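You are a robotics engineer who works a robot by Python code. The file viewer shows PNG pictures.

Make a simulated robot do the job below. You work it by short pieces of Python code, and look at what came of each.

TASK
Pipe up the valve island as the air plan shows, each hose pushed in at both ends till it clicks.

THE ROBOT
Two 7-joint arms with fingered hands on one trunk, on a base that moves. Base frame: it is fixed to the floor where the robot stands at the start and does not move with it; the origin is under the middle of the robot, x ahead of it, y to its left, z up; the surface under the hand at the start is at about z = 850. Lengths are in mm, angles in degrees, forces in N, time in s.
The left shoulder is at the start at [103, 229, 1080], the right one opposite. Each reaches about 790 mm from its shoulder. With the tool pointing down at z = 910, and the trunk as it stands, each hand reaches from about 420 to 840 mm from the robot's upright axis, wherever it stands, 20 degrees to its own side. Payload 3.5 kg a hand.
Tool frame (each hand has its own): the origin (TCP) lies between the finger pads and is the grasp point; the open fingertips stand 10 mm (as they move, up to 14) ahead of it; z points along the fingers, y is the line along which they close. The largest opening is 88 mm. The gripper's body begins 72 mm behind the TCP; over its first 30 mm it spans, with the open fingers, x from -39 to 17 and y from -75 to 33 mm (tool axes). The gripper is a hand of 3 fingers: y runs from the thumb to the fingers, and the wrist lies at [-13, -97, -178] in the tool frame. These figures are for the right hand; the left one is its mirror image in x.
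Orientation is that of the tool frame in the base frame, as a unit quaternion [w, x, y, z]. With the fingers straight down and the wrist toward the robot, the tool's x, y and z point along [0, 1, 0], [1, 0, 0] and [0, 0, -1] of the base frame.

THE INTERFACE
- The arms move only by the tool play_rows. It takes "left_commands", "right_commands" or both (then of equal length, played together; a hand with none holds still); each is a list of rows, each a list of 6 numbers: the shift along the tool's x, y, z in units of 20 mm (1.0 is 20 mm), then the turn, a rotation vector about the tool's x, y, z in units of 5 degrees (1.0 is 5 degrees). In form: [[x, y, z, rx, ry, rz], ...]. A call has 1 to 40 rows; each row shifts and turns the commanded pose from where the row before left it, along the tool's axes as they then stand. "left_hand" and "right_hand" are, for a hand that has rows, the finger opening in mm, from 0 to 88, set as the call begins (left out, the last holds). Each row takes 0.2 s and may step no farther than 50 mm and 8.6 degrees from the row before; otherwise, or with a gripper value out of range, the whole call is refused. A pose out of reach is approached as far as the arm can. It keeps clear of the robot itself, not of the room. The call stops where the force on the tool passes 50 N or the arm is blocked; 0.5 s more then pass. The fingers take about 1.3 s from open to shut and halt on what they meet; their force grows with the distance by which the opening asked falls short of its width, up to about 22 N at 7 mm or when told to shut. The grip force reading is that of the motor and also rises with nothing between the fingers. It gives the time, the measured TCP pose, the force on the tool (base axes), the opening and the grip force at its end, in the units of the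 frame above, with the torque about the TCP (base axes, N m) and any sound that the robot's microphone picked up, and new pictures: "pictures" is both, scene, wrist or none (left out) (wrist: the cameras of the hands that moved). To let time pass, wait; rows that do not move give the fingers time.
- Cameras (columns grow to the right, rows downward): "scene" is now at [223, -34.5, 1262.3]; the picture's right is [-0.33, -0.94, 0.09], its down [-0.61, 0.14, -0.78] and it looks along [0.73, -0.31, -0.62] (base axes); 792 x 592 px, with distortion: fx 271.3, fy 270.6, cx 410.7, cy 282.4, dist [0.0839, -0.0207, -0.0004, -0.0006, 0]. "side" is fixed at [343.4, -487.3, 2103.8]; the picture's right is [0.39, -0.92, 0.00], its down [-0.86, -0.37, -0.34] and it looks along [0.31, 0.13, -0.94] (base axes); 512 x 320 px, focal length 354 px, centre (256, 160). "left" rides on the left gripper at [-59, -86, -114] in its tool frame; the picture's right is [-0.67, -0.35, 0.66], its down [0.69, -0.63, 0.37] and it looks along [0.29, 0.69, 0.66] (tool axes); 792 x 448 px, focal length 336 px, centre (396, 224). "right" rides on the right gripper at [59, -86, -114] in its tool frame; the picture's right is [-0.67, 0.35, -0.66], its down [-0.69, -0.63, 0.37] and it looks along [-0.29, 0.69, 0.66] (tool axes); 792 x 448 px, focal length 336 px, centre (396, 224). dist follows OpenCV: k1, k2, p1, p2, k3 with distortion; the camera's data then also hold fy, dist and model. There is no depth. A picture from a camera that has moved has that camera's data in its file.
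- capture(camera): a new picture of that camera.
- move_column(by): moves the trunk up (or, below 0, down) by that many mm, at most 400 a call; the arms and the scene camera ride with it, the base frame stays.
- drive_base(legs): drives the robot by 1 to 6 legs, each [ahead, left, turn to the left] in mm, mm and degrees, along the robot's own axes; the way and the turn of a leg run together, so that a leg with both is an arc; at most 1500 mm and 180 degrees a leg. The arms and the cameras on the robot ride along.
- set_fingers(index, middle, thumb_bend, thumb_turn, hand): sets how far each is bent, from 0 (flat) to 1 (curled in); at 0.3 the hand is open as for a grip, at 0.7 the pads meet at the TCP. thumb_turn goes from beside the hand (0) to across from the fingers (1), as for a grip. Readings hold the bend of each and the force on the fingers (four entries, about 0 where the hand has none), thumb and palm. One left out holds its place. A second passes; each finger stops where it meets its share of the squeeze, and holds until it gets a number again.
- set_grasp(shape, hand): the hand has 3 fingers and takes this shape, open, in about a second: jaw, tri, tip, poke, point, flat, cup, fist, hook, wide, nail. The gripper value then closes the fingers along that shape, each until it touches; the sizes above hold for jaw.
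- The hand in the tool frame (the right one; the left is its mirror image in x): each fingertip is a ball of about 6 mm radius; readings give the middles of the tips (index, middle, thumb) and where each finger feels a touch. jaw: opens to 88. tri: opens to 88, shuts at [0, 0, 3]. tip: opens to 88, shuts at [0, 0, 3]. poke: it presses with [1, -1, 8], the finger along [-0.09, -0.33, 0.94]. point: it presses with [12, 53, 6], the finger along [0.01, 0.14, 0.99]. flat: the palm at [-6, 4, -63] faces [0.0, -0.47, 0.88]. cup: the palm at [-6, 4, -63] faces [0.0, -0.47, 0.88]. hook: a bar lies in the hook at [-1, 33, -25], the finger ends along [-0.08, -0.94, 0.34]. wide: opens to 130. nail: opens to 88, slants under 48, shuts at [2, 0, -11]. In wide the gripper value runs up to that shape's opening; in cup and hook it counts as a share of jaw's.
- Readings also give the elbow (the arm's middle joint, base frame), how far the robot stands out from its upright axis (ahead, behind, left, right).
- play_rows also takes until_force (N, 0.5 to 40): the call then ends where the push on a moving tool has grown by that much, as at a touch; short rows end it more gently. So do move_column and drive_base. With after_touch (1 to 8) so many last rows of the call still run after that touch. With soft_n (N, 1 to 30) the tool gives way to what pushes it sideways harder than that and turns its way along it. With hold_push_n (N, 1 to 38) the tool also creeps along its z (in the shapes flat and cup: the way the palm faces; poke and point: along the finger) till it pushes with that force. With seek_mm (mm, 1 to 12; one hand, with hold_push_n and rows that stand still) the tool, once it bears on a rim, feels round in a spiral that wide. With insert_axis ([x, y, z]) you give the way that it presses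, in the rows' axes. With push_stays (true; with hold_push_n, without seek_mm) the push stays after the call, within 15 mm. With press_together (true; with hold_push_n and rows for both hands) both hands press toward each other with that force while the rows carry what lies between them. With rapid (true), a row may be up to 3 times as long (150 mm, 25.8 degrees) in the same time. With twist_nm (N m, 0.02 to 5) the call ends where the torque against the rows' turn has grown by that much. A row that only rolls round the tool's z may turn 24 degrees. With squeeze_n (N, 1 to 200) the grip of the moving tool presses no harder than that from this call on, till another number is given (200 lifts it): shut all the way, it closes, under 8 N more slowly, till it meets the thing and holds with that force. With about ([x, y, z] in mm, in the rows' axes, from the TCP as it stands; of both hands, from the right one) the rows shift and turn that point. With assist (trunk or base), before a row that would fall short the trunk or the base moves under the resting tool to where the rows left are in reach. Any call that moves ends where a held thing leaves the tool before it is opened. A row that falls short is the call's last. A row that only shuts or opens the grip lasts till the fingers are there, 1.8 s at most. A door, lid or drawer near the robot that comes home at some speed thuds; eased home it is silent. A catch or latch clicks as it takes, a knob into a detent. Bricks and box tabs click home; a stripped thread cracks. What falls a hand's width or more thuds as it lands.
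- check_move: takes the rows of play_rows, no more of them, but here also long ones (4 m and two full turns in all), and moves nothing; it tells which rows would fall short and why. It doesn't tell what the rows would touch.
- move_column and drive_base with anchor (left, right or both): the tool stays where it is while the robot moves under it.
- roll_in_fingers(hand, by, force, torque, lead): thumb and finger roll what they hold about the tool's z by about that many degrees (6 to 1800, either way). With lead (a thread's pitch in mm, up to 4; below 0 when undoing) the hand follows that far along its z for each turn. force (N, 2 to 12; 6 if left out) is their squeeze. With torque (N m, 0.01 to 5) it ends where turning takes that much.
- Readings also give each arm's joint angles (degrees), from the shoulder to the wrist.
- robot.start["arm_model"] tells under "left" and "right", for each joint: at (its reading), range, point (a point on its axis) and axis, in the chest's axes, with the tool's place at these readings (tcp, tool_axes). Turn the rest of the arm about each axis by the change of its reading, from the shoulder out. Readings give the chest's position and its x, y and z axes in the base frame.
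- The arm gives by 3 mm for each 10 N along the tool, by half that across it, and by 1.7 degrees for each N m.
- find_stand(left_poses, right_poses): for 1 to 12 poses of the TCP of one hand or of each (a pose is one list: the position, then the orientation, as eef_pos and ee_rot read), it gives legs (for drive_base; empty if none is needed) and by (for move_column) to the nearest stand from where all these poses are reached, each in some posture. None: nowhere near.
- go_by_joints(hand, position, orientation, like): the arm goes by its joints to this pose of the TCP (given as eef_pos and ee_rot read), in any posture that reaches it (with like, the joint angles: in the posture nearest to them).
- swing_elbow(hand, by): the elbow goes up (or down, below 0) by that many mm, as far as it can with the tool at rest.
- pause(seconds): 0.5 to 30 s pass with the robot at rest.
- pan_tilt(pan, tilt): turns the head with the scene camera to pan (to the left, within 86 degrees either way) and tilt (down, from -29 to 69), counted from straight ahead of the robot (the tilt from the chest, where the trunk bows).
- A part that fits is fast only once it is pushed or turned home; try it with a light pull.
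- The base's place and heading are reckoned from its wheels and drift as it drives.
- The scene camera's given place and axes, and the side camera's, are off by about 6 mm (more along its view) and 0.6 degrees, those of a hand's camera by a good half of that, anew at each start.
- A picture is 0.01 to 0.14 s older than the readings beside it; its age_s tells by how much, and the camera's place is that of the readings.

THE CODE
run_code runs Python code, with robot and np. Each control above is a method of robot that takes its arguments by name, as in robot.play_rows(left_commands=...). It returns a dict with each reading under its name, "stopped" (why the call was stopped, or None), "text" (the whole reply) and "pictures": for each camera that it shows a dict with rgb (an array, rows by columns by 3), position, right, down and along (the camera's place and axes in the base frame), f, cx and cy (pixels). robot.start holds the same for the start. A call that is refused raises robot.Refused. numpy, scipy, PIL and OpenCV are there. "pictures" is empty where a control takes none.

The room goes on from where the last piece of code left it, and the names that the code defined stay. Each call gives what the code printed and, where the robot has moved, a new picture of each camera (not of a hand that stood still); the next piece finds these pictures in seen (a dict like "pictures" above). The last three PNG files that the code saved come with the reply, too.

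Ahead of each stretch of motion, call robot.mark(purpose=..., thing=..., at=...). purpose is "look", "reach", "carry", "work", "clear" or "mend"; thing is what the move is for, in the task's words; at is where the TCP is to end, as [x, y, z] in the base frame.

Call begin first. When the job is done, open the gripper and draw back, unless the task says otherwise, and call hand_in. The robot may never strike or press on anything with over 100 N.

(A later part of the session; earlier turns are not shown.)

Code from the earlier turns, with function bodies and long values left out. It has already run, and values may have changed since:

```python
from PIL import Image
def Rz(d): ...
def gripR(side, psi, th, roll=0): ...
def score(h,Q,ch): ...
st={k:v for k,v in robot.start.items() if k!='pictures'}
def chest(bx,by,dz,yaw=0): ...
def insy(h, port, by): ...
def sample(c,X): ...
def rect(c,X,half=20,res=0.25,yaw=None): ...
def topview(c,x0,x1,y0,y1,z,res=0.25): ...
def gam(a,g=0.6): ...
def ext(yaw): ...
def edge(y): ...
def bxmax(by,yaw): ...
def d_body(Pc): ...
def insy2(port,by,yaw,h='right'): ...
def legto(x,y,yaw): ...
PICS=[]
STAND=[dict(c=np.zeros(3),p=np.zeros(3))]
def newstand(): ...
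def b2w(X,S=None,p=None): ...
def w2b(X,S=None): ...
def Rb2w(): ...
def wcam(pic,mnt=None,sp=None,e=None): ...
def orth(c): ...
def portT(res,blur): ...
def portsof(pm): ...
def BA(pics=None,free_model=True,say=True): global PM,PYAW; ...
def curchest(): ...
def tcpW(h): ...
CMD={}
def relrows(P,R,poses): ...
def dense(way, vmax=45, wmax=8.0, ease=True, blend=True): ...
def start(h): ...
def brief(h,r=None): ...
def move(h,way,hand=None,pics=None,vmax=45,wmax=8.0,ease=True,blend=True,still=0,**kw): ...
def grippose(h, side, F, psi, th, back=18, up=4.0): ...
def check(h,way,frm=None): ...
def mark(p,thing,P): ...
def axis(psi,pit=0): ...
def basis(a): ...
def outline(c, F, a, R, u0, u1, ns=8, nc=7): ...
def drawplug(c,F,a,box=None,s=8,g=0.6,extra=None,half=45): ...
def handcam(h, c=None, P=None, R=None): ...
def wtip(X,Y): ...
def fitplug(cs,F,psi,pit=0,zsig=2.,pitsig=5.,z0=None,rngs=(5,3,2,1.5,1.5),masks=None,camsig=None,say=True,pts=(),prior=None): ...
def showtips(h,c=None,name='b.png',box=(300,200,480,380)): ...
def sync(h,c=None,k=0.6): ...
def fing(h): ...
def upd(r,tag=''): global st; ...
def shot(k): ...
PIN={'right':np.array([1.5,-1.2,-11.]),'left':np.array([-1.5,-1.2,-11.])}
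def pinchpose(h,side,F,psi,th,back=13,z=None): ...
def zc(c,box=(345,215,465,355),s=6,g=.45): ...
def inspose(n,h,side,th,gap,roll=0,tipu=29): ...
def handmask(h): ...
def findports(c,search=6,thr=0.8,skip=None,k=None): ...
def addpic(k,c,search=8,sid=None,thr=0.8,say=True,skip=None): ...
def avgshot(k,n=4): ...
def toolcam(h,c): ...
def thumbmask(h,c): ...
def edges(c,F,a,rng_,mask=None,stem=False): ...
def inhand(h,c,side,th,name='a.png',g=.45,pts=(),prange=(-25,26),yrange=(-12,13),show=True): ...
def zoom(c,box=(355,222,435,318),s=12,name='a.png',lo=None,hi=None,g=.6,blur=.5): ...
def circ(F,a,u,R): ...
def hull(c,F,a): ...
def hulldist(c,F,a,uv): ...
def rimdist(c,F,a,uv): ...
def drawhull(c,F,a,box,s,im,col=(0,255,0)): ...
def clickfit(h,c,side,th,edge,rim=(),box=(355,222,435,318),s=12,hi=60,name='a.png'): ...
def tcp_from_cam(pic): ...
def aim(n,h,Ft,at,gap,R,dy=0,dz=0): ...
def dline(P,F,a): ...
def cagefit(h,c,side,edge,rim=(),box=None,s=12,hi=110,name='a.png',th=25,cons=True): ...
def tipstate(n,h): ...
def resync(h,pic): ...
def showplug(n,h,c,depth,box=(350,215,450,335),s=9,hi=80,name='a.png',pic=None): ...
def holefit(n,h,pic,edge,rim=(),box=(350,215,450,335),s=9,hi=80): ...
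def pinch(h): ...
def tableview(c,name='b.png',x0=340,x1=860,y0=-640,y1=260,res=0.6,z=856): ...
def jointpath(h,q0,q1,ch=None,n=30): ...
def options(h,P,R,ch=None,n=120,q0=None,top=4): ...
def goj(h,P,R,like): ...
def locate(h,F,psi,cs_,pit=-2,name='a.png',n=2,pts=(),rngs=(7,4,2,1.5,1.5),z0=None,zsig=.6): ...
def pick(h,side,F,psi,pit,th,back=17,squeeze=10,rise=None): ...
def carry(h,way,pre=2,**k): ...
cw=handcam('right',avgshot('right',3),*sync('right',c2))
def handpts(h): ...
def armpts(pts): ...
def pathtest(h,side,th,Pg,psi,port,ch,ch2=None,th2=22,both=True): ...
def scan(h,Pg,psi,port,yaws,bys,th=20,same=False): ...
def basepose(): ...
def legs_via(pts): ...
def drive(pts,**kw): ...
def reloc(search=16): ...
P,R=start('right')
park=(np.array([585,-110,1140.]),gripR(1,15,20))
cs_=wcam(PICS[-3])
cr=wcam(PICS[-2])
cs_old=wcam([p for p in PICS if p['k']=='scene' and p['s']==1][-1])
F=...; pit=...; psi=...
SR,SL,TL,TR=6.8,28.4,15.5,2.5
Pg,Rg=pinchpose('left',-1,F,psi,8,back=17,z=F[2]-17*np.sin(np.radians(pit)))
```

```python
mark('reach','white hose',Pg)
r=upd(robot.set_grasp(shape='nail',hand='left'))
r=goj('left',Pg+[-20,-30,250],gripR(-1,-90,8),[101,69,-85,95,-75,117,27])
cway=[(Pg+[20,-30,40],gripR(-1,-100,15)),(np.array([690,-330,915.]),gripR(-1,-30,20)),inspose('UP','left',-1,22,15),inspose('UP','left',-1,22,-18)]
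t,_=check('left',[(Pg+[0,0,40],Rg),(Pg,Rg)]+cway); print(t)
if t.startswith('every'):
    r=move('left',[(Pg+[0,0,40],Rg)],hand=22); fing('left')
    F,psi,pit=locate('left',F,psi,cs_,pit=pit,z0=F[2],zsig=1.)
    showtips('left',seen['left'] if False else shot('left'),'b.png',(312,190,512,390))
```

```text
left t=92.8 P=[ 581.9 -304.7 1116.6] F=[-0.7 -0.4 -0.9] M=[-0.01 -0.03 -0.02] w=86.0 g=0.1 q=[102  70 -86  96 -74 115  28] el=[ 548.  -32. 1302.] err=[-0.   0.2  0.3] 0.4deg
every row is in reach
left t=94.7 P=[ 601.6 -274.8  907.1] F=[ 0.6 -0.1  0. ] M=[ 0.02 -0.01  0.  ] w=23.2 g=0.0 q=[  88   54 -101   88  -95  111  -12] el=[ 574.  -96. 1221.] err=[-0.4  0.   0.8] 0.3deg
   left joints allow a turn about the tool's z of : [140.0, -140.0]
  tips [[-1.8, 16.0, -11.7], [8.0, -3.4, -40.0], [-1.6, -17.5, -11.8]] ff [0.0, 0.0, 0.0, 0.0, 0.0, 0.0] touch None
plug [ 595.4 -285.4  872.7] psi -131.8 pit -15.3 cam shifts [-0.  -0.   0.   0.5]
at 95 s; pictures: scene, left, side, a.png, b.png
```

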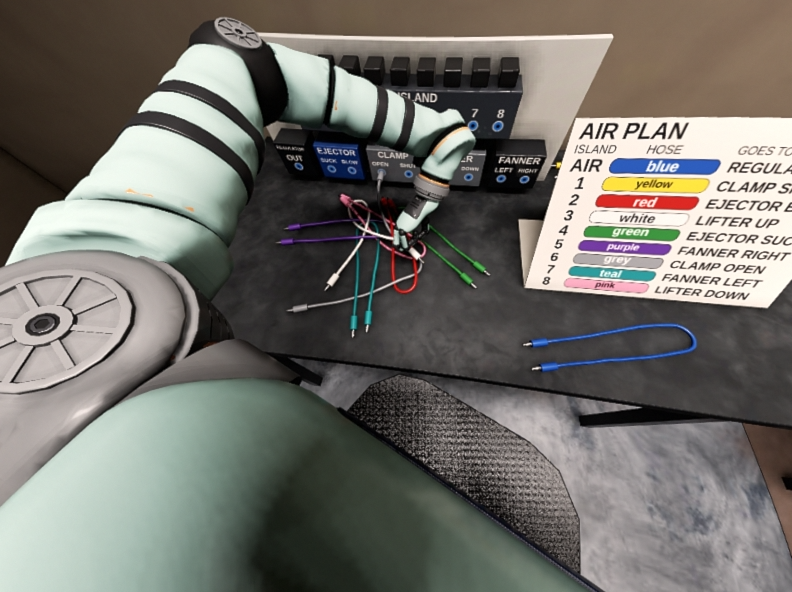

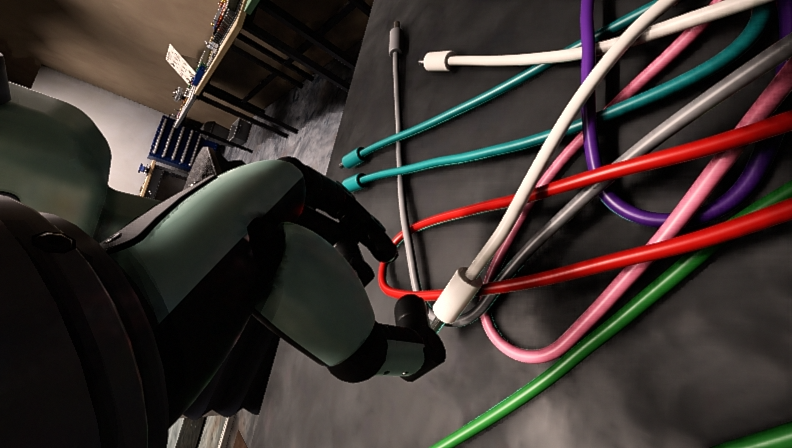

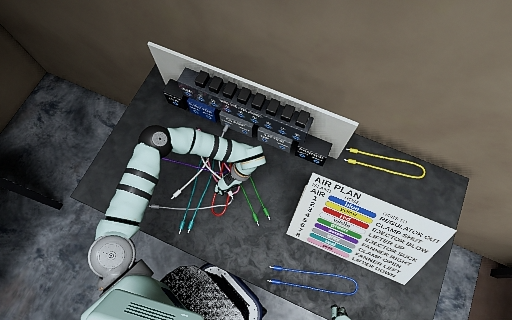

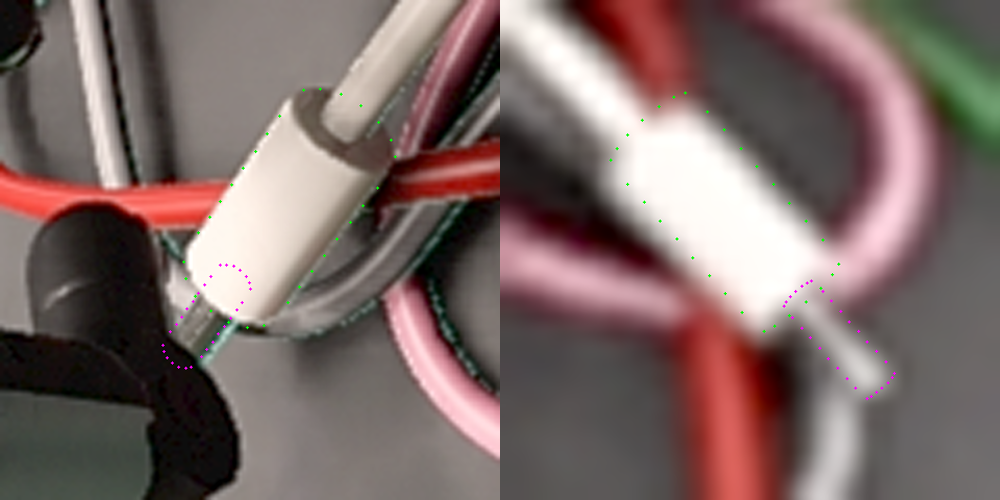

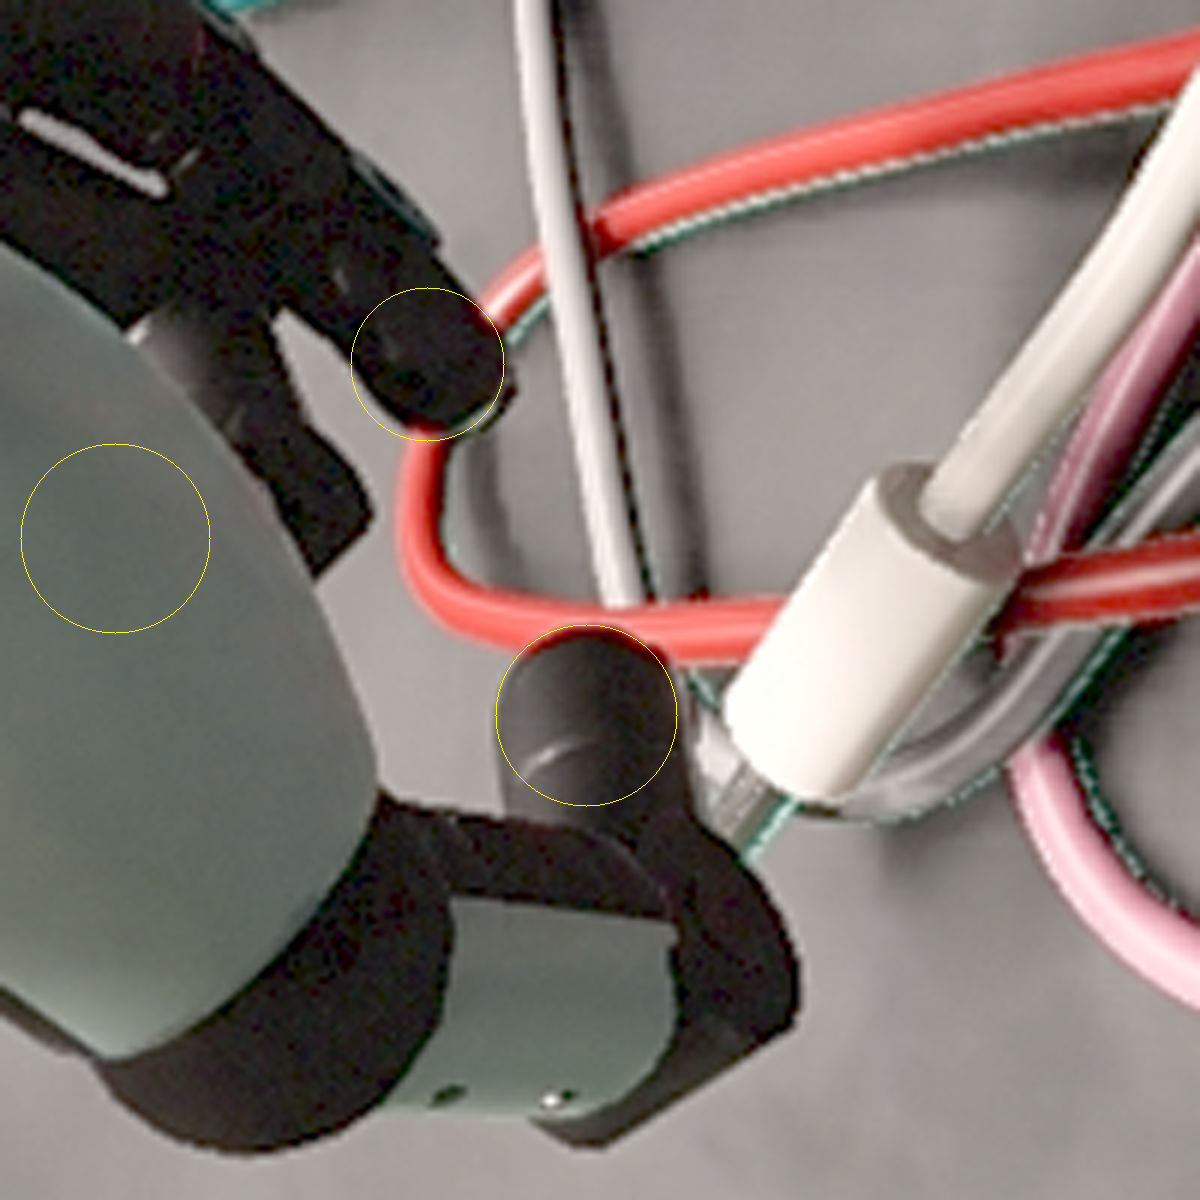

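```python
C=F-19*axis(psi,pit)-[0,0,3.5]; Rg=gripR(-1,psi,8); Pg=C-Rg@PIN['left']
r=move('left',[(Pg+[0,0,15],Rg),(Pg,Rg)],vmax=16); fing('left')
r=upd(robot.play_rows(left_commands=[[0]*6]*6,left_hand=0,squeeze_n=200)); brief('left',r); fing('left'); print(st['left_bend'])
BOXL=(344,218,424,314)
c1=avgshot('left',2); zoom(c1,(334,208,444,330),9,hi=200,g=.55)
```

```text
left t=95.9 P=[ 604.8 -273.8  864.4] F=[-0.2 -0.4  0.5] M=[0.01 0.01 0.  ] w=21.6 g=0.1 q=[  84   50 -102   83  -96  108  -15] el=[ 578. -104. 1195.] err=[ 0.1 -0.6  0.8] 0.3deg
   left joints allow a turn about the tool's z of : [130.0, -140.0]
  tips [[-2.0, 17.1, -9.3], [8.0, -3.4, -40.0], [-2.3, -18.2, -12.2]] ff [0.0, 0.1, 0.1, 0.0, 0.1, 0.0] touch None
left t=98.1 P=[ 605.  -273.7  864.6] F=[ 0.  -0.5  0.4] M=[ 0.04 -0.01  0.01] w=0.2 g=22.3 q=[  84   50 -102   83  -96  108  -15] el=[ 578. -104. 1195.] err=[ 0.3 -0.5  1. ] 0.3deg
   left_mean force : [0.06, 0.29, 0.29]
   left_touch : [None, [6.1, 2.1, -27.1], None]
   right_mean force : [-0.04, 0.03, 0.08]
   left joints allow a turn about the tool's z of : [130.0, -140.0]
  tips [[-3.8, 1.8, -11.6], [7.8, -1.2, -50.3], [-2.5, -4.7, -11.6]] ff [0.0, 2.1, 0.0, 0.0, 0.0, 0.1] touch [None, [6.1, 2.1, -27.1], None]
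[0.77, 1.0, 0.54, 1.0]
at 98 s; pictures: scene, left, side, a.png
```

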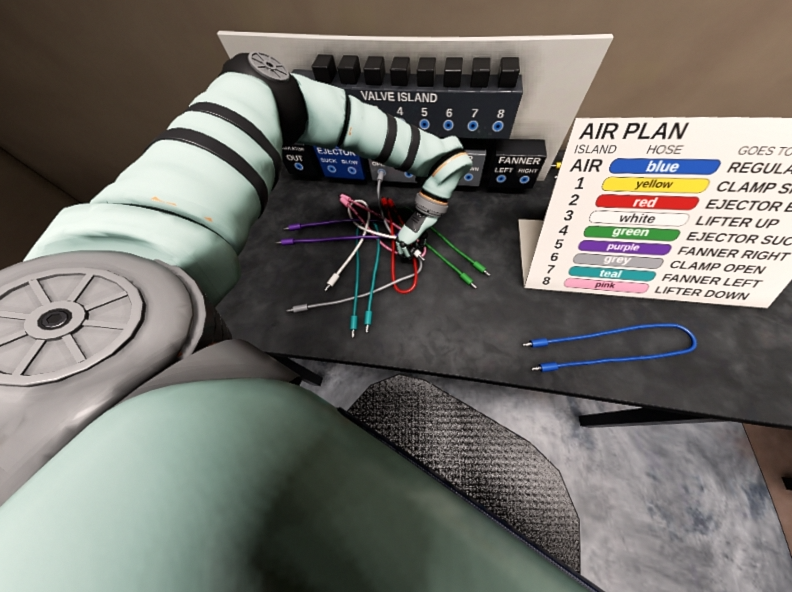

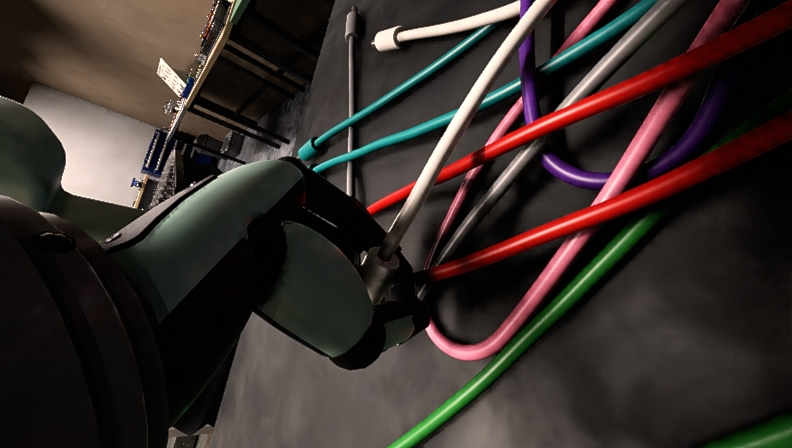

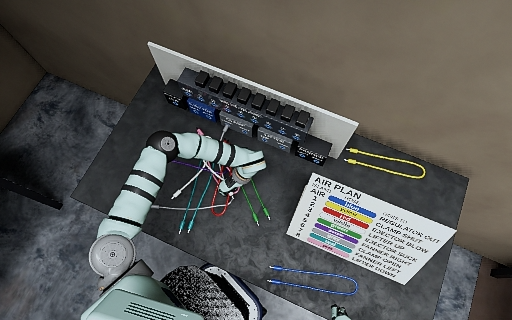

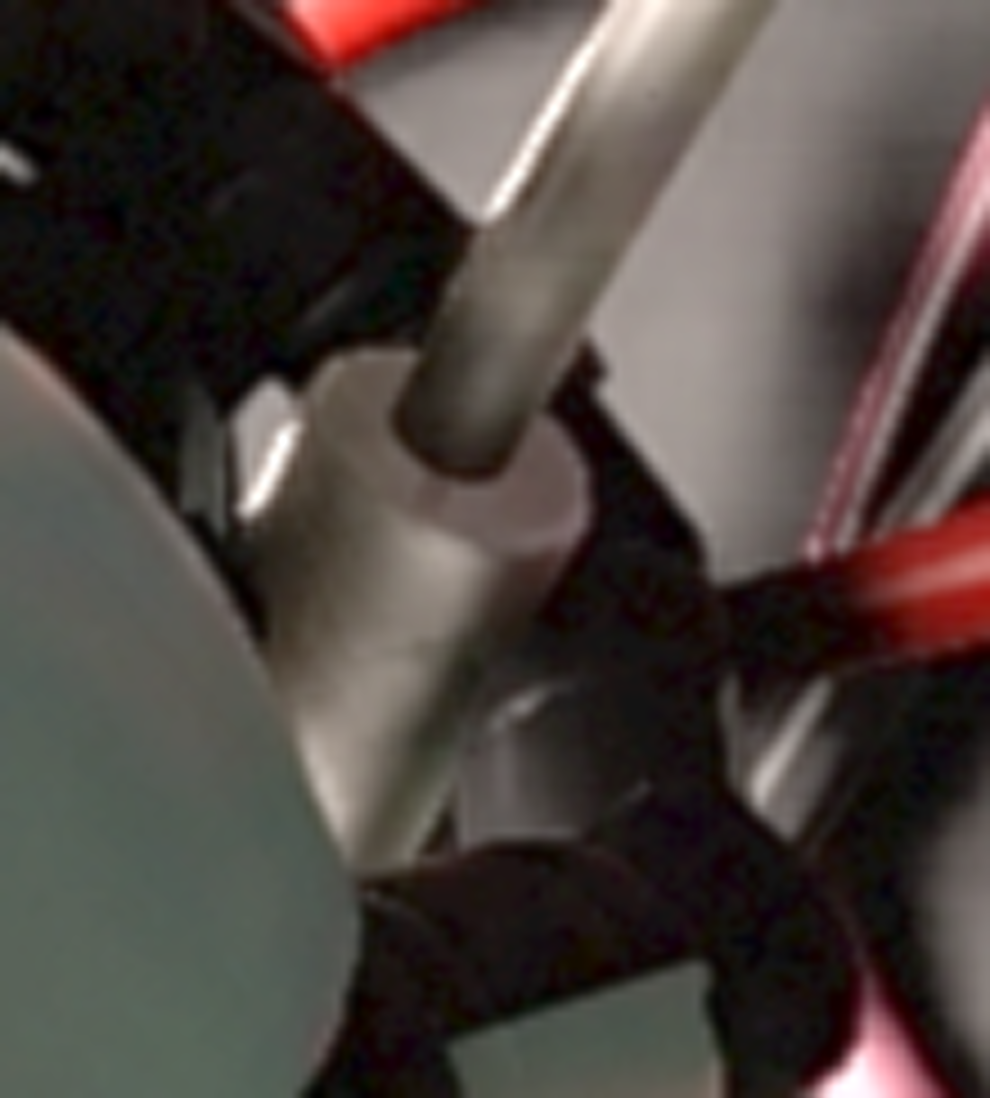

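```python
r=upd(robot.set_fingers(middle=0.95,hand='left')); brief('left',r); fing('left'); print(st['left_bend'])
c2=avgshot('left',2); Image.fromarray(np.hstack([zoom(c,(334,208,444,330),7,None,hi=200,g=.55) for c in (c1,c2)])).save('a.png')
```

```text
left t=99.9 P=[ 605.1 -273.7  864.8] F=[0.5 0.6 0.1] M=[0.   0.02 0.  ] w=0.2 g=24.2 q=[  84   50 -102   83  -96  108  -15] el=[ 576. -107. 1194.] err=[ 0.4 -0.5  1.2] 0.2deg
   left_mean force : [0.76, 0.22, 0.01]
   left_touch : [None, [5.1, 0.2, -24.7], [-1.0, -2.1, -8.5]]
   right_mean force : [0.1, -0.08, 0.06]
  tips [[-4.1, 1.3, -10.6], [7.2, -8.2, -46.1], [-3.1, -4.9, -10.6]] ff [0.1, 13.1, 0.0, 0.0, 34.8, 0.1] touch [None, [5.1, 0.2, -24.7], [-1.0, -2.1, -8.5]]
[0.77, 0.98, 0.56, 1.0]
at 100 s; pictures: scene, side, a.png
```

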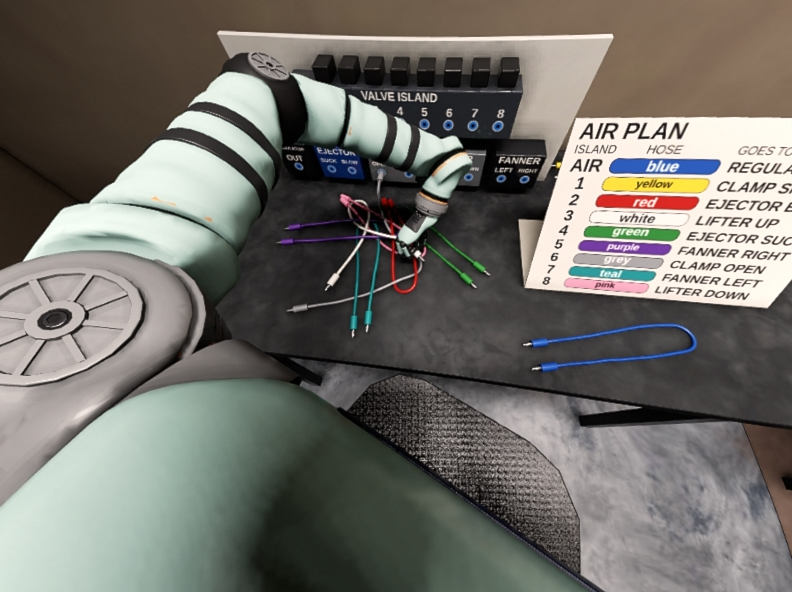

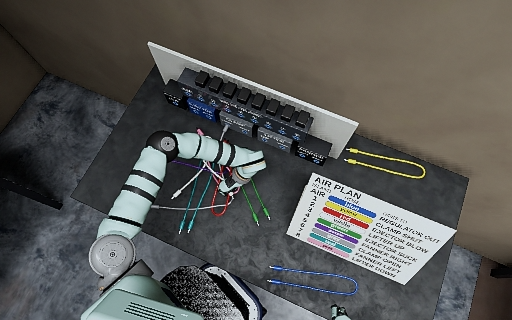

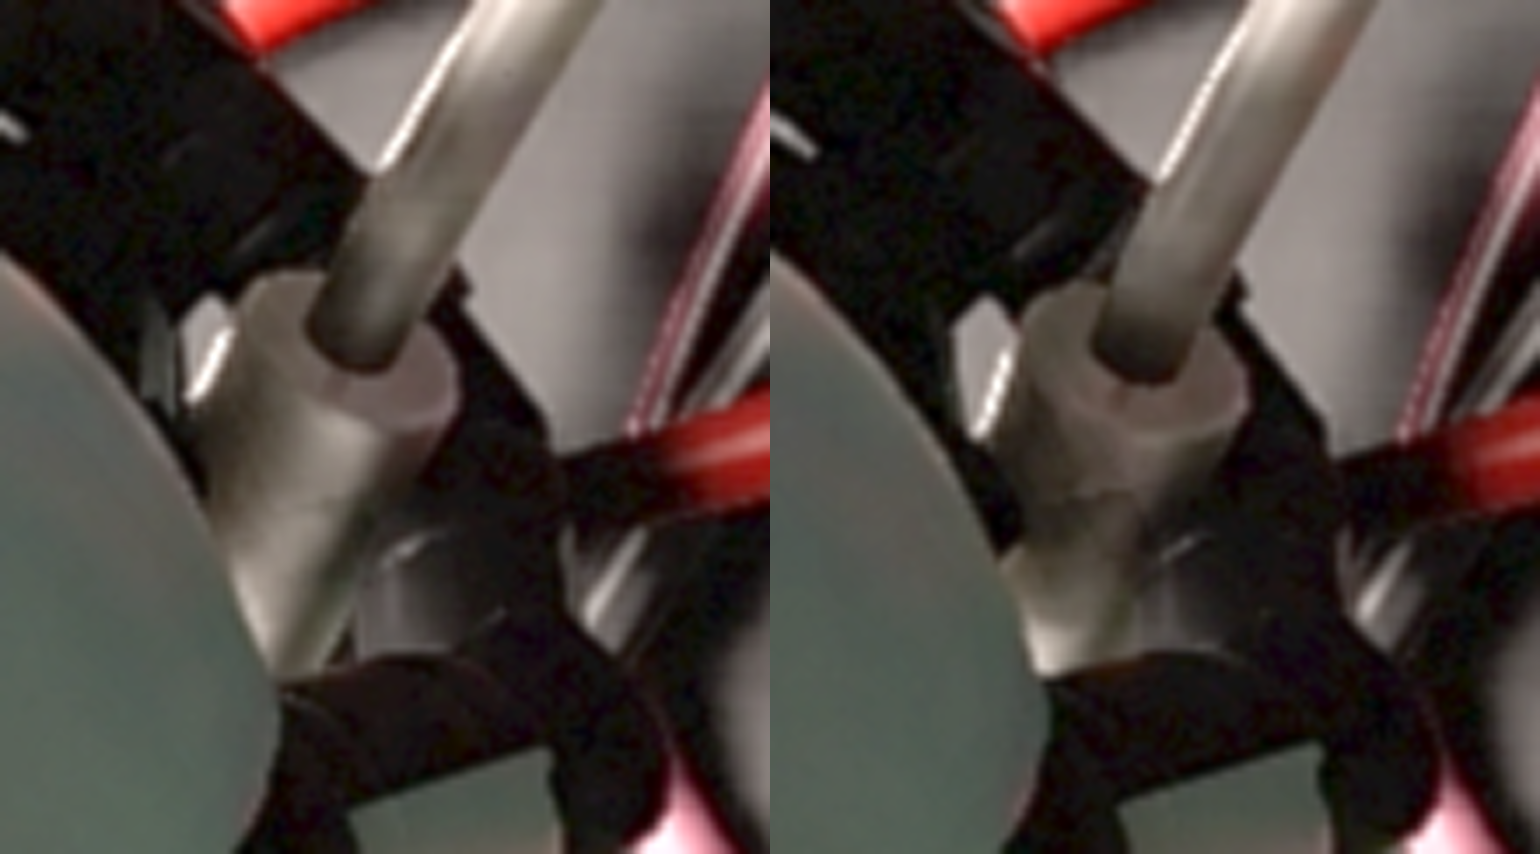

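```python
Pi,Ri=inspose('UP','left',-1,25,16,tipu=33)
mark('carry','white hose',Pi)
P,R=sync('left',c2)
r=carry('left',[(P+[6,-14,22],gripR(-1,-115,15)),(np.array([650,-325,900.]),gripR(-1,-70,23))],pre=0,vmax=22,wmax=7)
c3=avgshot('left',2); Image.fromarray(np.hstack([zoom(c,(334,208,444,330),7,None,hi=200,g=.55) for c in (c2,c3)])).save('a.png')
```

```text
rows 11
left t=101.0 P=[ 605.9 -281.6  878.4] F=[-0.9  0.4  0.4] M=[ 0.   -0.01 -0.01] w=0.2 g=25.5 q=[ 83  53 -98  82 -91 107 -11] el=[ 575.  -88. 1194.] err=[-44.1  43.4 -21.6] 53.4deg
  STOPPED: stopped in row 4 (left hand): the held thing left the tool; the commanded pose is now the measured one
   left_touch : [None, [5.0, 2.0, -24.0], [-1.9, -2.0, -8.5]]
   left joints allow a turn about the tool's z of : [140.0, -130.0]
   stopped in row 4 (left hand) : the held thing left the tool; the commanded pose is now the measured one
  tips [[-4.1, 1.3, -10.6], [6.2, -6.1, -44.4], [-3.1, -4.9, -10.6]] ff [0.1, 16.7, 0.0, 0.0, 34.4, 0.1] touch [None, [5.0, 2.0, -24.0], [-1.9, -2.0, -8.5]]
at 101 s; pictures: scene, left, side, a.png
```

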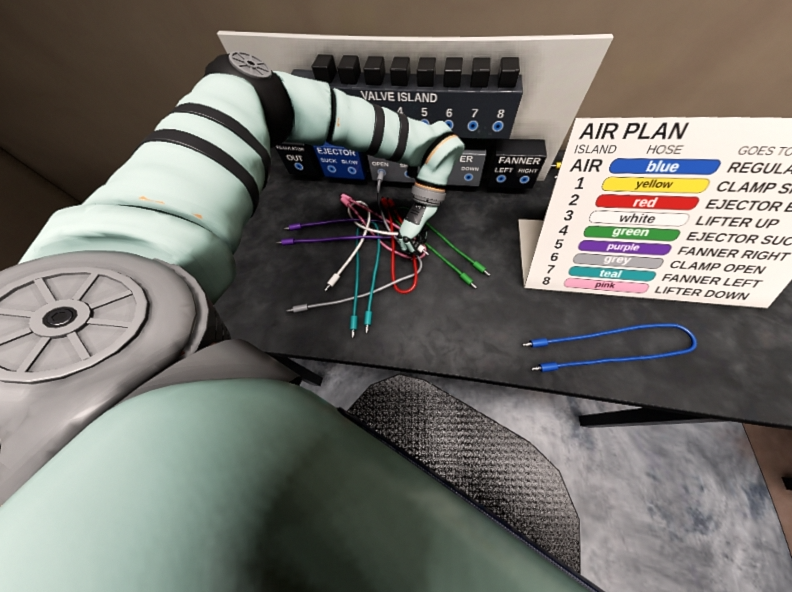

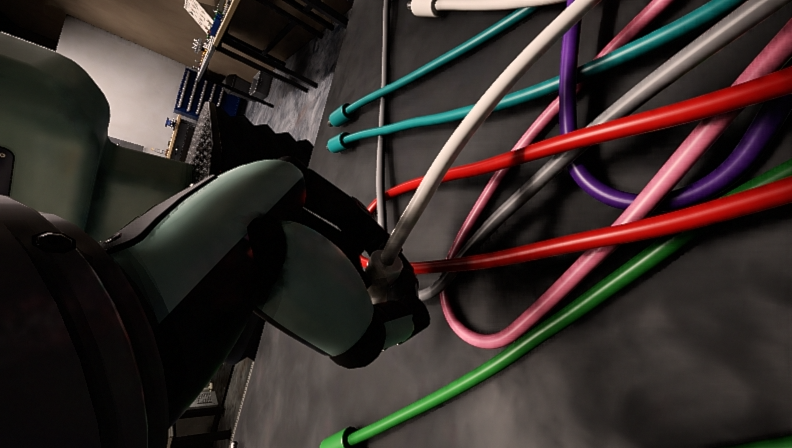

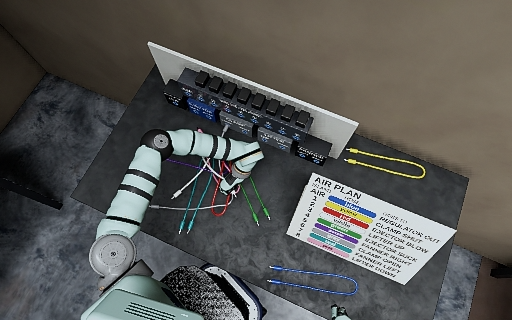

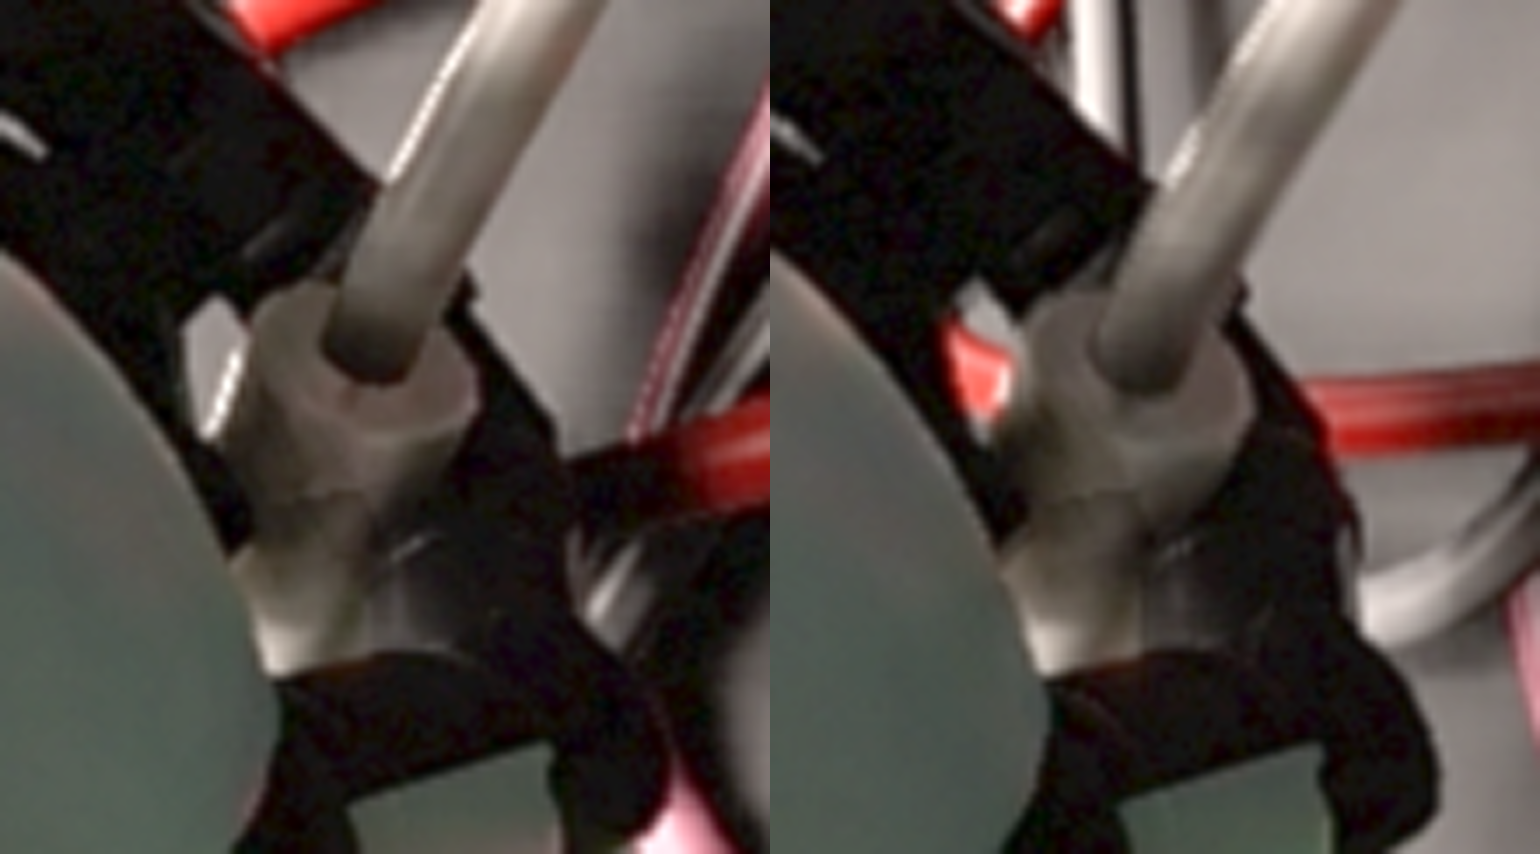

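```python
P,R=sync('left',c3)
r=carry('left',[(np.array([650,-325,900.]),gripR(-1,-70,25))],pre=0,vmax=22,wmax=7)
c4=avgshot('left',2); Image.fromarray(np.hstack([zoom(c,(334,208,444,330),7,None,hi=200,g=.55) for c in (c3,c4)])).save('a.png')
```

```text
rows 10
left t=102.4 P=[ 613.6 -288.7  881.3] F=[-0.1  0.4  0.7] M=[0.02 0.03 0.  ] w=0.2 g=24.8 q=[ 81  54 -94  81 -88 105  -6] el=[ 574.  -76. 1189.] err=[-36.4  36.3 -18.7] 45.4deg
  STOPPED: stopped in row 4 (left hand): the held thing left the tool; the commanded pose is now the measured one
   left_touch : [None, [6.2, -0.3, -24.9], [-2.3, -1.3, -8.3]]
   left joints allow a turn about the tool's z of : [140.0, -130.0]
   stopped in row 4 (left hand) : the held thing left the tool; the commanded pose is now the measured one
  tips [[-4.1, 1.3, -10.6], [8.2, -9.5, -45.9], [-3.1, -4.9, -10.6]] ff [0.0, 12.7, 0.0, 0.1, 36.8, 0.1] touch [None, [6.2, -0.3, -24.9], [-2.3, -1.3, -8.3]]
at 102 s; pictures: scene, left, side, a.png
```

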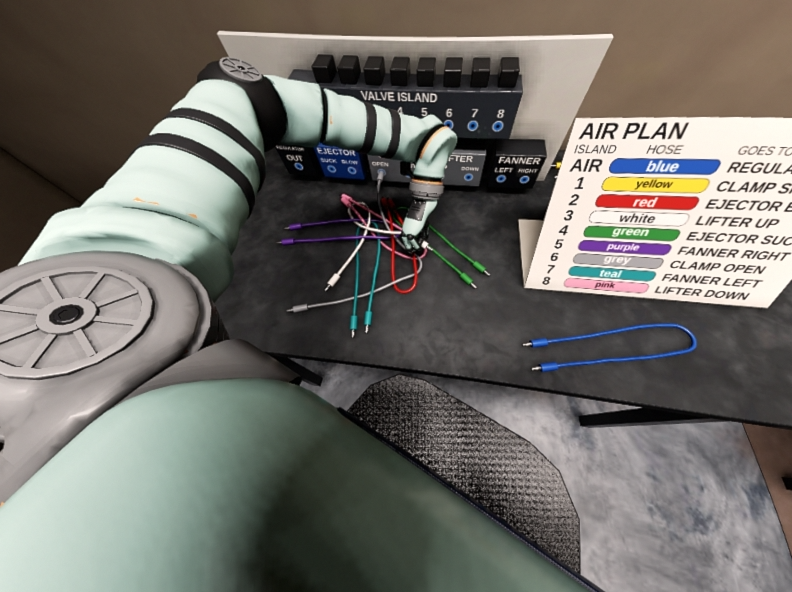

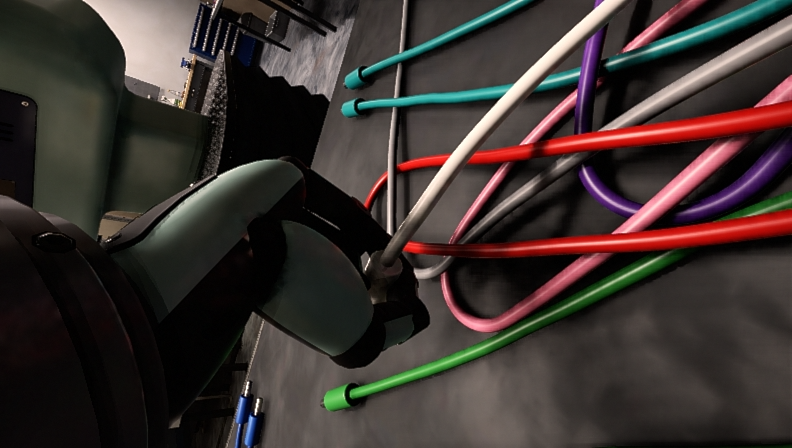

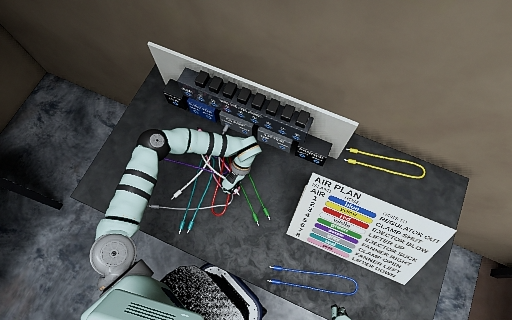

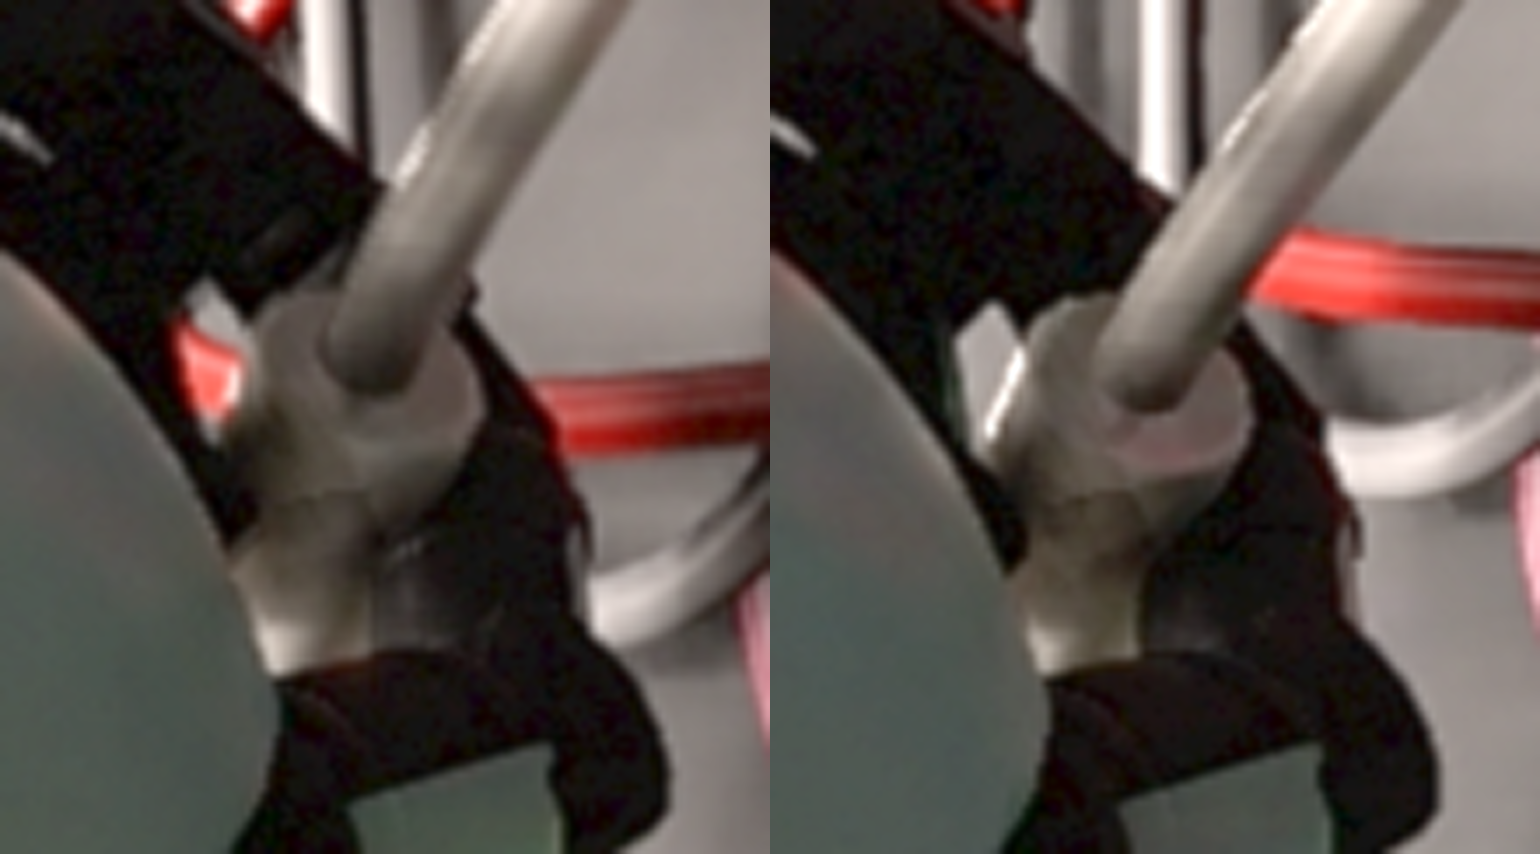

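```python
r=upd(robot.play_rows(left_commands=[[0]*6]*2,left_hand=4)); brief('left',r); fing('left'); print(st['left_bend'])
c5=shot('left')
r=upd(robot.set_fingers(middle=0.935,hand='left')); brief('left',r); fing('left'); print(st['left_bend'])
c6=avgshot('left',2); Image.fromarray(np.hstack([zoom(c,(334,208,444,330),7,None,hi=200,g=.55) for c in (c5,c6)])).save('a.png')
```

```text
left t=104.1 P=[ 613.6 -288.4  881.3] F=[0.1 0.2 0.2] M=[-0.01  0.02 -0.01] w=5.6 g=9.4 q=[ 81  54 -94  81 -88 105  -6] el=[ 574.  -79. 1188.]
   left_mean force : [-0.14, -0.24, -0.18]
   left_touch : [[-3.3, 5.0, -12.3], [5.5, 1.0, -23.1], [-1.4, -6.4, -14.6]]
   right_mean force : [-0.05, 0.16, -0.03]
   left joints allow a turn about the tool's z of : [140.0, -130.0]
  tips [[-3.5, 5.7, -10.2], [7.6, -2.6, -42.8], [-2.4, -10.0, -11.9]] ff [6.3, 3.7, 0.0, 0.0, 6.3, 0.0] touch [[-3.3, 5.0, -12.3], [5.5, 1.0, -23.1], [-1.4, -6.4, -14.6]]
[0.75, 0.95, 0.5, 1.0]
left t=105.3 P=[ 613.7 -288.2  881.2] F=[0.  1.8 0.3] M=[ 0.    0.04 -0.01] w=0.1 g=13.2 q=[ 81  54 -94  81 -88 105  -6] el=[ 574.  -79. 1188.]
   left_mean force : [0.05, 0.49, 0.2]
   left_touch : [[-2.4, 7.7, -9.8], [5.4, 6.6, -20.9], [-1.5, -1.5, -15.3]]
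   right_mean force : [0.01, 0.11, -0.25]
  tips [[-2.6, 6.2, -8.0], [7.8, -3.9, -38.9], [-1.6, -7.1, -12.4]] ff [13.6, 13.4, 0.1, 0.0, 0.5, 0.0] touch [[-2.4, 7.7, -9.8], [5.4, 6.6, -20.9], [-1.5, -1.5, -15.3]]
[0.75, 0.92, 0.51, 1.0]
at 105 s; pictures: scene, side, a.png
```

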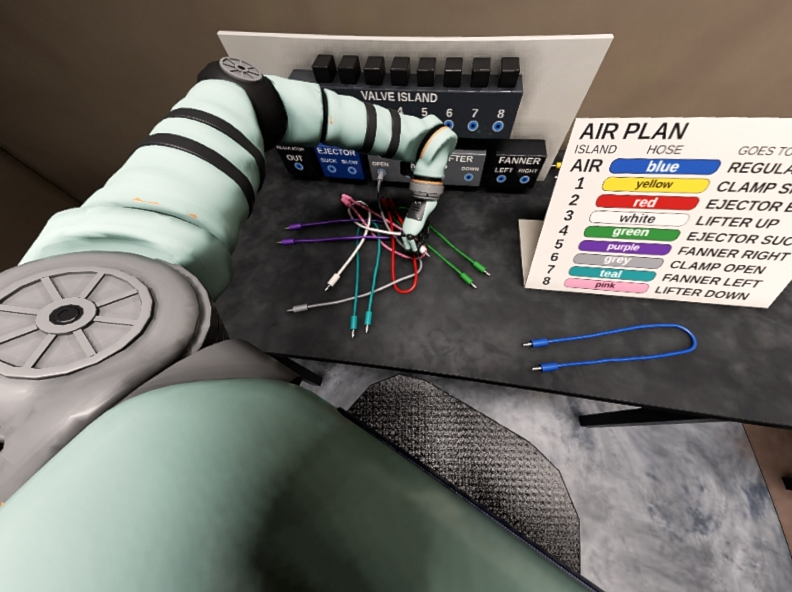

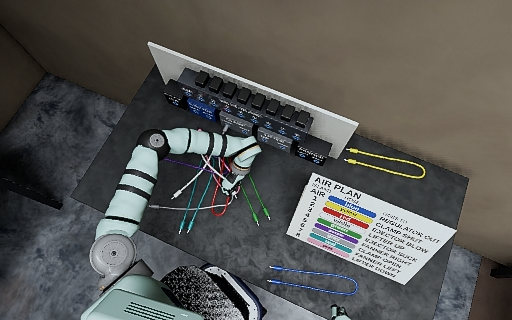

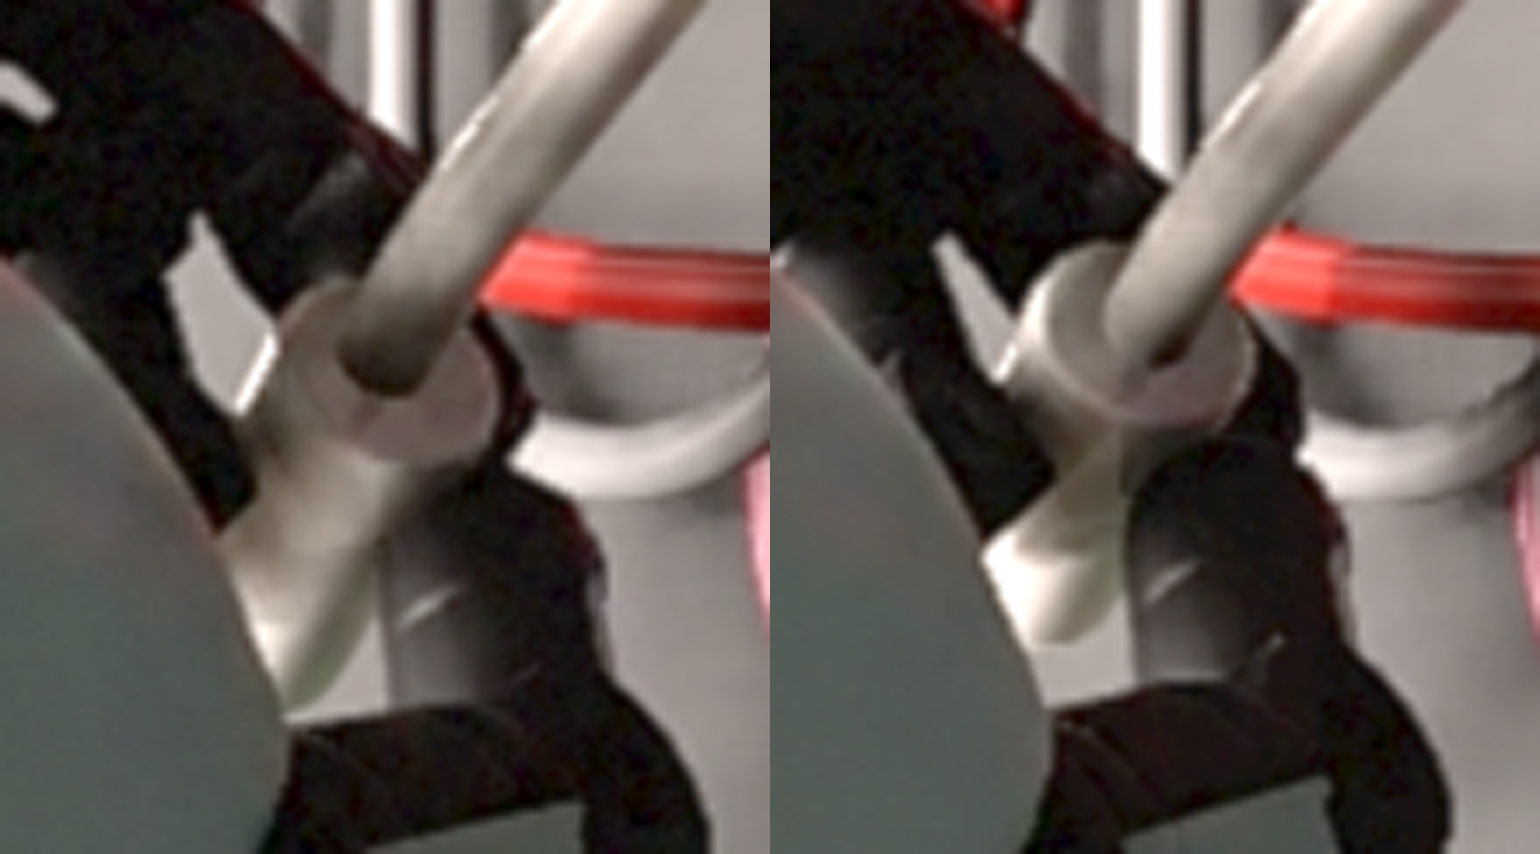

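```python
import inspect
cl=avgshot('left',3); cs_now=avgshot('scene',3)
Image.fromarray(gam(cl['rgb']) if True else cl['rgb']).save('a.png')
Image.fromarray(cs_now['rgb'].astype(np.uint8)).resize((1584,1184),Image.LANCZOS).save('b.png')
```

```text
at 105 s; pictures: a.png, b.png
```

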